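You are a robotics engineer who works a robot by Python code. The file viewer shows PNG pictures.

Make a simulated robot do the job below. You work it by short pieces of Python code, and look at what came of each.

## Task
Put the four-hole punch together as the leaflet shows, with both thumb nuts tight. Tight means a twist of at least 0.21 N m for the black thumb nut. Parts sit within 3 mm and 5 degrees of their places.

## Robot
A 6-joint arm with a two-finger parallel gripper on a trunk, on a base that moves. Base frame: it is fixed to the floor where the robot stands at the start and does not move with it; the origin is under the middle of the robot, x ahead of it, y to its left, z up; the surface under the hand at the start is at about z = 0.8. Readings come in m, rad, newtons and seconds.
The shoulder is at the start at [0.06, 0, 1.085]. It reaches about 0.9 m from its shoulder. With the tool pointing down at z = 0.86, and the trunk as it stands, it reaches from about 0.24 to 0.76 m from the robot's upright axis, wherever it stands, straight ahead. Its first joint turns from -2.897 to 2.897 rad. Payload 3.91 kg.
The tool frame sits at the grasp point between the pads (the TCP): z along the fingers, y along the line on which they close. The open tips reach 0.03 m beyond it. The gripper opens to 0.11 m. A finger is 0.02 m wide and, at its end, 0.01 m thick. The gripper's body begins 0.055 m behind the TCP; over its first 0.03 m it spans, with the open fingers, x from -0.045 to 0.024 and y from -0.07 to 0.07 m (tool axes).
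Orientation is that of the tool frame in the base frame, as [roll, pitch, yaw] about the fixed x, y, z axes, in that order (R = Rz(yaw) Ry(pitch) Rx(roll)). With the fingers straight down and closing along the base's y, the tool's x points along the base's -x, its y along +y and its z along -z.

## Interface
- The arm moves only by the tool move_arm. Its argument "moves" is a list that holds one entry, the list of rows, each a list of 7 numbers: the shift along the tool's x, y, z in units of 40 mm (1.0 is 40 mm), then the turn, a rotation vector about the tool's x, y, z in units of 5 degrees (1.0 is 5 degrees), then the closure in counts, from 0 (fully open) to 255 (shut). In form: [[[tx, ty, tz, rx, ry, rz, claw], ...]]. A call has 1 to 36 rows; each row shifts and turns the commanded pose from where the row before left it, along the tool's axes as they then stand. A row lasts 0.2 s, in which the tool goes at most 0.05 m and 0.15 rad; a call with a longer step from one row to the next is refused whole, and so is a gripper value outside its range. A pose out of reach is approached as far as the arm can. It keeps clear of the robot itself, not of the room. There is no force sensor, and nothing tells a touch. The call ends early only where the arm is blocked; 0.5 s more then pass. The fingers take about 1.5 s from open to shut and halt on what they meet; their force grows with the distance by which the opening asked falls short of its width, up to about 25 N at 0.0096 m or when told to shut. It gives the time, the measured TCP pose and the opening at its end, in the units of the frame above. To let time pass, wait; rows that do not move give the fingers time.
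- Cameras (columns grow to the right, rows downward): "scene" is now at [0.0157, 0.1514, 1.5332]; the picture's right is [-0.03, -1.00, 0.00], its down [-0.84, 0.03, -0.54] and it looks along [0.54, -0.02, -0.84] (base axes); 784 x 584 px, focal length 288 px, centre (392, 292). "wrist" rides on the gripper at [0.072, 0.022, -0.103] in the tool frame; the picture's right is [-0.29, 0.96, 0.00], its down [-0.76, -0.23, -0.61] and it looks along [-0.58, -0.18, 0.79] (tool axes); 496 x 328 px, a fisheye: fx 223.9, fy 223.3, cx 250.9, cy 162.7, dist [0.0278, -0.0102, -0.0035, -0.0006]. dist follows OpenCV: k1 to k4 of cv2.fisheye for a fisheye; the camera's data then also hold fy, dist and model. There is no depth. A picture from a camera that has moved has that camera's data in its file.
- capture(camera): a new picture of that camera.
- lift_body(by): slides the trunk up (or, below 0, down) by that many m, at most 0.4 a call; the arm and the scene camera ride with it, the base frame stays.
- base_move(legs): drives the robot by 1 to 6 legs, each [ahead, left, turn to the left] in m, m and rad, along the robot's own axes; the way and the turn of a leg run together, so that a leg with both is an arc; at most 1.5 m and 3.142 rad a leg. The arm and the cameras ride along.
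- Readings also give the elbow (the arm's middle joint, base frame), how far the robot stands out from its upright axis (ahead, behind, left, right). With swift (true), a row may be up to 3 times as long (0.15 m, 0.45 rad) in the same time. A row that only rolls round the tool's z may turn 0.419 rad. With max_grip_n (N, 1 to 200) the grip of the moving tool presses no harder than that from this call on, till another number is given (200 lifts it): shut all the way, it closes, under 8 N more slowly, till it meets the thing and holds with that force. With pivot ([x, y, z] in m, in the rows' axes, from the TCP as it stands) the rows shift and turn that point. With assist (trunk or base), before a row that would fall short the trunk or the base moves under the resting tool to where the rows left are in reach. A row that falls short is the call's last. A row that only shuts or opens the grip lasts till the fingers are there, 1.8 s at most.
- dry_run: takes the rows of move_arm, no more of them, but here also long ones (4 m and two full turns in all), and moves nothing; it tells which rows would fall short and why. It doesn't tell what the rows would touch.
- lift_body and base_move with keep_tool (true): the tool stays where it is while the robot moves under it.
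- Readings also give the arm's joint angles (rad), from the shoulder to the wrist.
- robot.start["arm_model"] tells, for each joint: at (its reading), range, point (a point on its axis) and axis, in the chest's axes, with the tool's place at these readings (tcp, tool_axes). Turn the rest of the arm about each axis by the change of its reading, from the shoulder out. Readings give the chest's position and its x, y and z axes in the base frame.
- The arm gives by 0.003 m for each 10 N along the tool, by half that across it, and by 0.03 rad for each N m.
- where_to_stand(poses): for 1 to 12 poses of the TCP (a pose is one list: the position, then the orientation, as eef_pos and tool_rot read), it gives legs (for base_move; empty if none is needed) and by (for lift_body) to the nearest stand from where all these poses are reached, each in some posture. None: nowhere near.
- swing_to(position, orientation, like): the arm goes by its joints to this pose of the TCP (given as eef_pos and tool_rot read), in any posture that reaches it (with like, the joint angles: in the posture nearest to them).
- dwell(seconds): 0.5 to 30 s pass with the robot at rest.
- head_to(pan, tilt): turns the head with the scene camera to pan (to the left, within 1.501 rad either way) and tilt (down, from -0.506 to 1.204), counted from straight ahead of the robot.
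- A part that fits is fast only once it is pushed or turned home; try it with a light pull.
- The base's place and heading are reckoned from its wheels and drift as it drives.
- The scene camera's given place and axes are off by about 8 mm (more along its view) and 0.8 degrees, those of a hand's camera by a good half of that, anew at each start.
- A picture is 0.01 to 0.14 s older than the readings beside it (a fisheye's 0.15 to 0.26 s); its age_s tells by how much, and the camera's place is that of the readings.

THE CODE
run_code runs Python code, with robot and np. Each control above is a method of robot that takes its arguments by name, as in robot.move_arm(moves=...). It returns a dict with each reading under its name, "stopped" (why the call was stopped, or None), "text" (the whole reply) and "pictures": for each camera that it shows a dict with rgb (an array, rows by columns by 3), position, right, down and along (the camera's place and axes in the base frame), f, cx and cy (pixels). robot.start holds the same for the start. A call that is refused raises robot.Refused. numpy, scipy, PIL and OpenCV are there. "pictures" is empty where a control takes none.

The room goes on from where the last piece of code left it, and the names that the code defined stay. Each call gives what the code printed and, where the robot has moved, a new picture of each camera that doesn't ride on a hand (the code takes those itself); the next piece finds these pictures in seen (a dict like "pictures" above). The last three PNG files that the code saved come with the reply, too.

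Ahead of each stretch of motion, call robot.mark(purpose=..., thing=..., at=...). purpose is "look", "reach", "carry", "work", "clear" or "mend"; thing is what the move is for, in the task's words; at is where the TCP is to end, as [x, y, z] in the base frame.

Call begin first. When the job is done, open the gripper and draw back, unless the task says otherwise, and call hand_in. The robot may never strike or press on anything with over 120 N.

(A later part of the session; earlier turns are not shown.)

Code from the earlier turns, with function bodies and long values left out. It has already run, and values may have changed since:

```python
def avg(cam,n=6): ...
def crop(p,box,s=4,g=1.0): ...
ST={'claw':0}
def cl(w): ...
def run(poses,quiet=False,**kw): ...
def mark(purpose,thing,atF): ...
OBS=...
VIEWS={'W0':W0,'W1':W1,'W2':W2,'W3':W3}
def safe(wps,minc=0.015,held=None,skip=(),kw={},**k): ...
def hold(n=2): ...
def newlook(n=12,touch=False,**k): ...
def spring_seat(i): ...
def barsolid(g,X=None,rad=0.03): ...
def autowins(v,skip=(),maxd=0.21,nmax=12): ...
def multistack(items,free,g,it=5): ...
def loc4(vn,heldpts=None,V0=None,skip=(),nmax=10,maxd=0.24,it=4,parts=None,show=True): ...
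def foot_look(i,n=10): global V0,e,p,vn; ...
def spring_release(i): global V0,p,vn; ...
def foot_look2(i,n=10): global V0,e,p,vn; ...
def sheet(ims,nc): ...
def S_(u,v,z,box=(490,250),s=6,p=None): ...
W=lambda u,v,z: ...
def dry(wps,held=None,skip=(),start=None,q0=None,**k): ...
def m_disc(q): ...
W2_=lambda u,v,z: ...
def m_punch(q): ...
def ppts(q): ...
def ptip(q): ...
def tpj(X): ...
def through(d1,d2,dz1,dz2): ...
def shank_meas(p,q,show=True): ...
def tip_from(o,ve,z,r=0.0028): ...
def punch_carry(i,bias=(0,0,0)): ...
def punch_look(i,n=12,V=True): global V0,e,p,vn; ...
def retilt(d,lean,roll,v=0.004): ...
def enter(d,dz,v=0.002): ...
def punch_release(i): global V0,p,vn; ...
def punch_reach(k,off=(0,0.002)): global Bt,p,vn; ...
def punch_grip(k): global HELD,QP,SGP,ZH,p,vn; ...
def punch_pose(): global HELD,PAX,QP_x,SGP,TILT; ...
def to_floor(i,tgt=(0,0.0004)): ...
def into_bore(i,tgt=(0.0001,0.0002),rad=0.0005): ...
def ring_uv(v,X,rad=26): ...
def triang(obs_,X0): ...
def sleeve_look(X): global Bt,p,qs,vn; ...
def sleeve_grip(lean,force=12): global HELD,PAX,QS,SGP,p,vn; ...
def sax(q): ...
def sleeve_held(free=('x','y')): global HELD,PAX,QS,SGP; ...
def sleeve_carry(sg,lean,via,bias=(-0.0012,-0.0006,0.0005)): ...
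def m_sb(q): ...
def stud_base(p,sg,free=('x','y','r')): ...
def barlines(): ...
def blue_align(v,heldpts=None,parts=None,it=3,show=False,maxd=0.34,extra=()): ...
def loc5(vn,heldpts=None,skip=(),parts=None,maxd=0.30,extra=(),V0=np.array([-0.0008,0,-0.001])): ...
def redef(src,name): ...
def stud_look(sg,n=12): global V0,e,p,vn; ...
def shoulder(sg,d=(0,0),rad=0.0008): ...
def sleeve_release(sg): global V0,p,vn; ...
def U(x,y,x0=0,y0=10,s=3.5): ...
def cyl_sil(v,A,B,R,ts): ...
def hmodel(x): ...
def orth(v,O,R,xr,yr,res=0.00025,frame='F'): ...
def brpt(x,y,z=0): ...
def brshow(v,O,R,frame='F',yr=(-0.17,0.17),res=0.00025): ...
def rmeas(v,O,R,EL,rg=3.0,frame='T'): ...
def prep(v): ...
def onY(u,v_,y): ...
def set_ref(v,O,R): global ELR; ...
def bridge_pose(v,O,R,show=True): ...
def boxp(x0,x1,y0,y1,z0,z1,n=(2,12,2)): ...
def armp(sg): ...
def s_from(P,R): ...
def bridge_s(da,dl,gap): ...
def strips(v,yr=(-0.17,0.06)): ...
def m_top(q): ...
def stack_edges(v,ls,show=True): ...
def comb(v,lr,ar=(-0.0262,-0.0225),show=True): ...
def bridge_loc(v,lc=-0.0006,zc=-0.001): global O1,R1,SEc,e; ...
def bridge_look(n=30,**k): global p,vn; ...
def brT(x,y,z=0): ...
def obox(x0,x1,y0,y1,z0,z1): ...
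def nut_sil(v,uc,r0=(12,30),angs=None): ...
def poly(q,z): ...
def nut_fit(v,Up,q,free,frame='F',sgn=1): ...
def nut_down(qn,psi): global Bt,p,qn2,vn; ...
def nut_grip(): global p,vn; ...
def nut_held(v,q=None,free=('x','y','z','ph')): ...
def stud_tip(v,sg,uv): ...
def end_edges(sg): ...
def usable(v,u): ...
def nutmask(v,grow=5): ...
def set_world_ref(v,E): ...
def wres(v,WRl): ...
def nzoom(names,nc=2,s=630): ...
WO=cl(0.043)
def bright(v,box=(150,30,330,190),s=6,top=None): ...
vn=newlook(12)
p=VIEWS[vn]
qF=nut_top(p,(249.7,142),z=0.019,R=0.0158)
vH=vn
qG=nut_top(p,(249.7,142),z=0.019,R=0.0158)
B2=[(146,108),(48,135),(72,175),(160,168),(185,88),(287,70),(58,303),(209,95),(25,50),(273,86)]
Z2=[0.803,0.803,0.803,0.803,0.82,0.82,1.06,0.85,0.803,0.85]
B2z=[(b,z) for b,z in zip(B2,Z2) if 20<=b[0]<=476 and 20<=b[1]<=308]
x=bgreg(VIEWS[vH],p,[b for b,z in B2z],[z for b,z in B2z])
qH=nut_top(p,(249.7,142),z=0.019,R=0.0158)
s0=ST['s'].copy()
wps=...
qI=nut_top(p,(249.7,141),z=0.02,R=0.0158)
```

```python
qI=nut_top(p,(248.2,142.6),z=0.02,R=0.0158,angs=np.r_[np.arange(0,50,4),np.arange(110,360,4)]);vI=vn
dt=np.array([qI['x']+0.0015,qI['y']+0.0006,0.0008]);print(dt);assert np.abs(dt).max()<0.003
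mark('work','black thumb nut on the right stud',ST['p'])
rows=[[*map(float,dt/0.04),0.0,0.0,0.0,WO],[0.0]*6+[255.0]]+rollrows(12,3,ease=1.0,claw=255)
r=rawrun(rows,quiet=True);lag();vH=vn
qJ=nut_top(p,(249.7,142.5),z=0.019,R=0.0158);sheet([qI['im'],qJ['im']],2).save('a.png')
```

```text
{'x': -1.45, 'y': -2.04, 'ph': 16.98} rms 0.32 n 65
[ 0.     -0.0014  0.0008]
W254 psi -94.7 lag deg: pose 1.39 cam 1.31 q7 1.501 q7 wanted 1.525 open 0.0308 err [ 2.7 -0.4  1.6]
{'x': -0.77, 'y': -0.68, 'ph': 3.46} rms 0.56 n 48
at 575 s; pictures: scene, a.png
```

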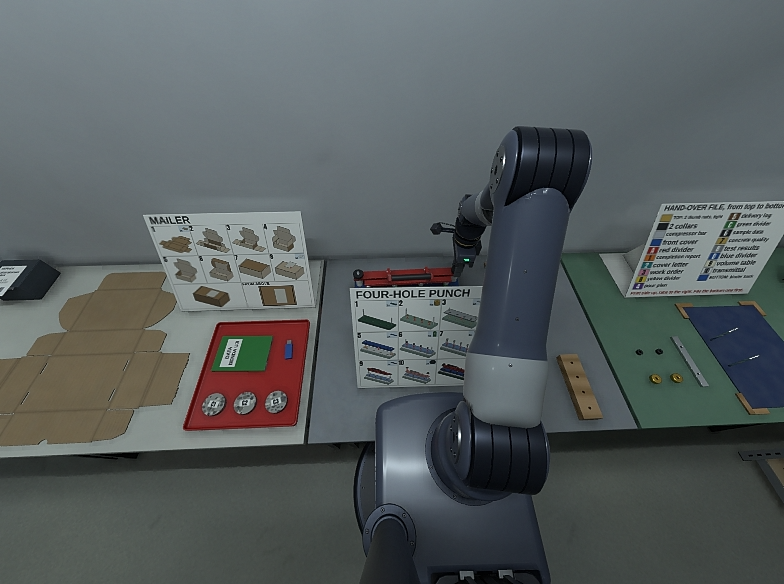

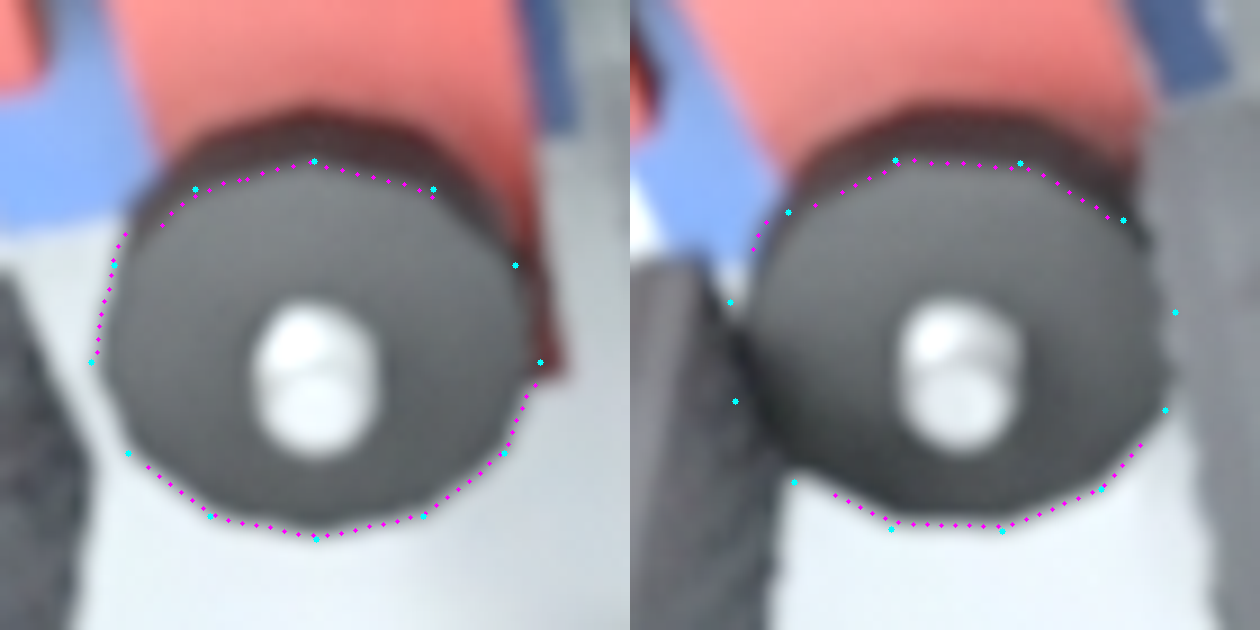

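```python
s0=ST['s'].copy();end=(0.665,-0.21,1.01,-94.7,0,0)
mark('clear','four-hole punch',(end[0],end[1],end[2]+0.03))
r=rawrun([[0.0]*6+[cl(0.05)]],quiet=True)
r=safe([(s0[0],s0[1],0.955,-94.7,0,0),end],minc=0.003,v=0.03,blend=0.025,ease=3.0,claw=0.0,claw_at=0.55);run(hold(1),quiet=True);print(ST['r']['opening'])
sc=avg('scene',10);crop(sc,(335,240,555,320),6,0.8).save('a.png')
vn=newlook(12);p=VIEWS[vn];bright(p,(0,0,496,328),2.2).save('b.png')
crop(sc,(345,280,540,395),6).save('c.png')
```

```text
rows 8 ik 0.0000 lim 0.93 fing/nutR 10@0, fing/beam 13@0, fing/studR 17@0, fing/spr3 24@0
t 578.1 meas [ 0.6676 -0.2113  1.0391] err mm [ 2.6 -1.3 -0.9] rot err [0.24 0.13 0.59] open 0.1099 q [0.309, 0.766, 0.0, 1.29, 0.003, 1.087, 1.332]
0.1099
at 578 s; pictures: scene, a.png, b.png, c.png
```

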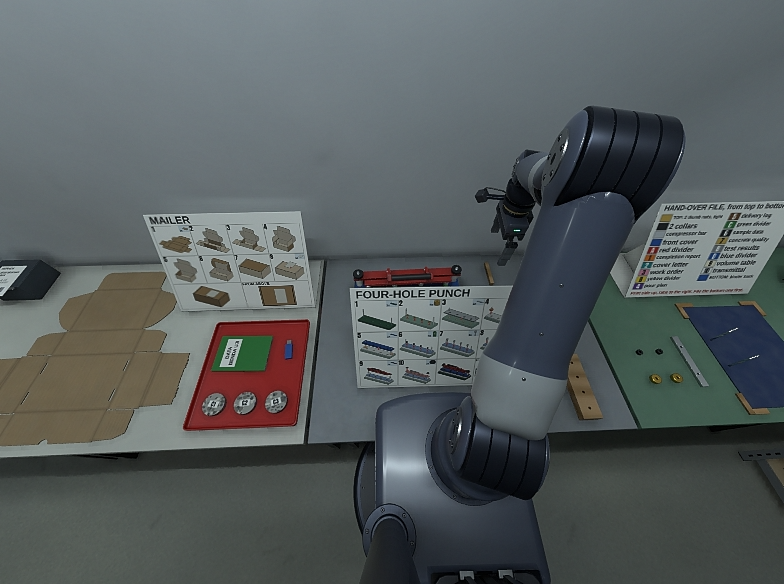

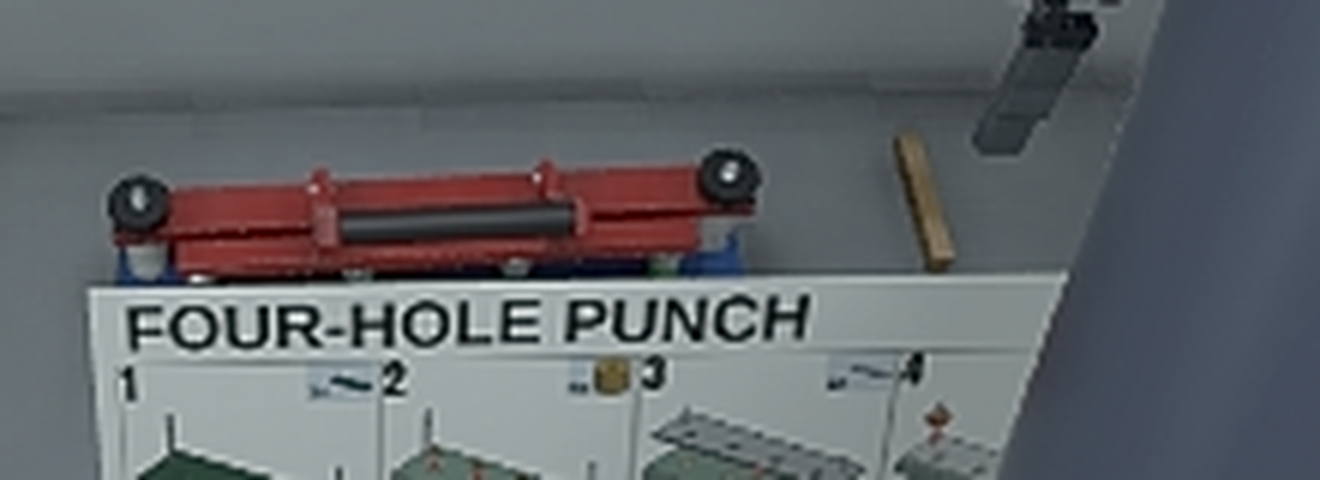

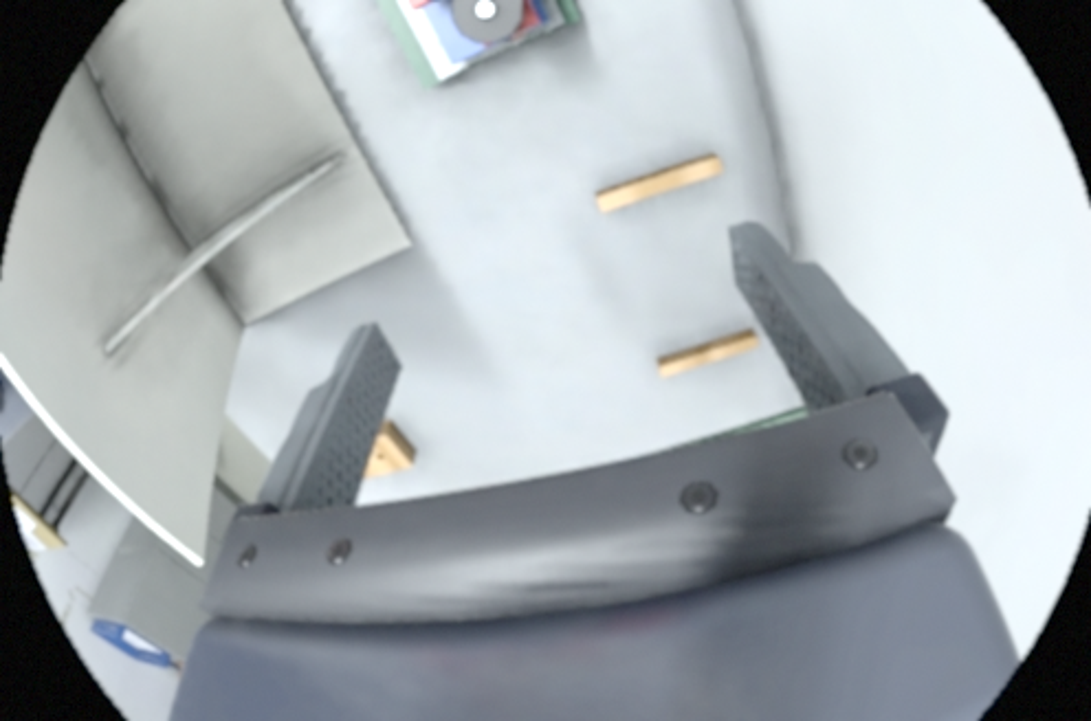

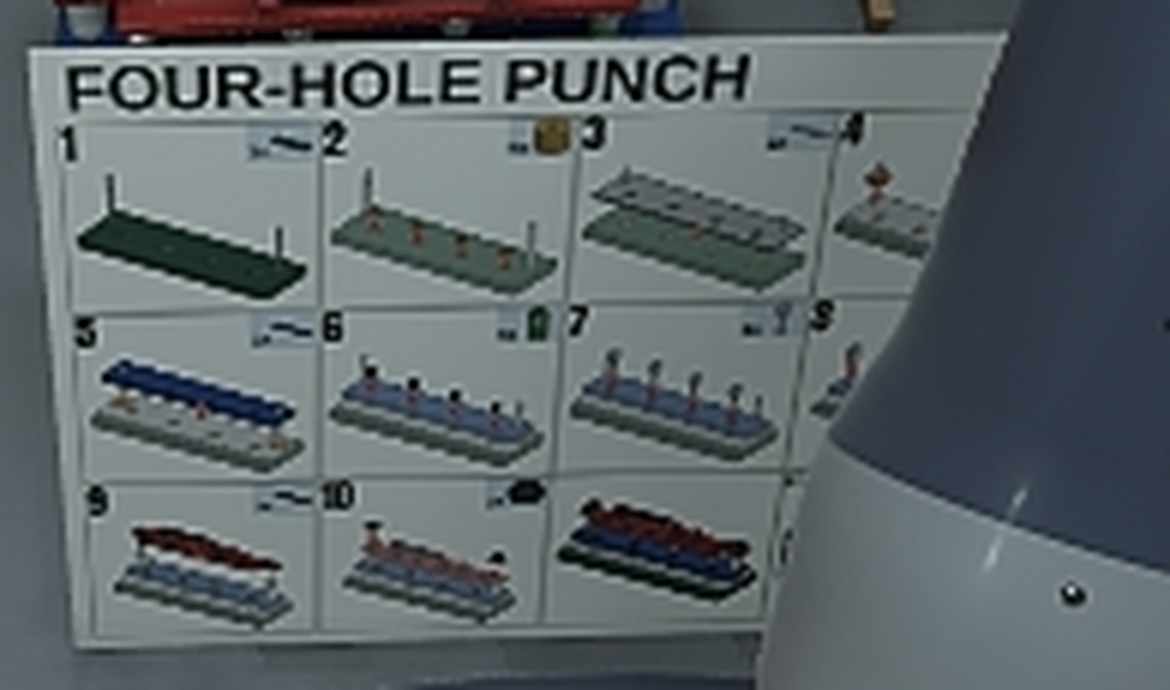

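Request:
hand_in()

```text
Handed in.
```

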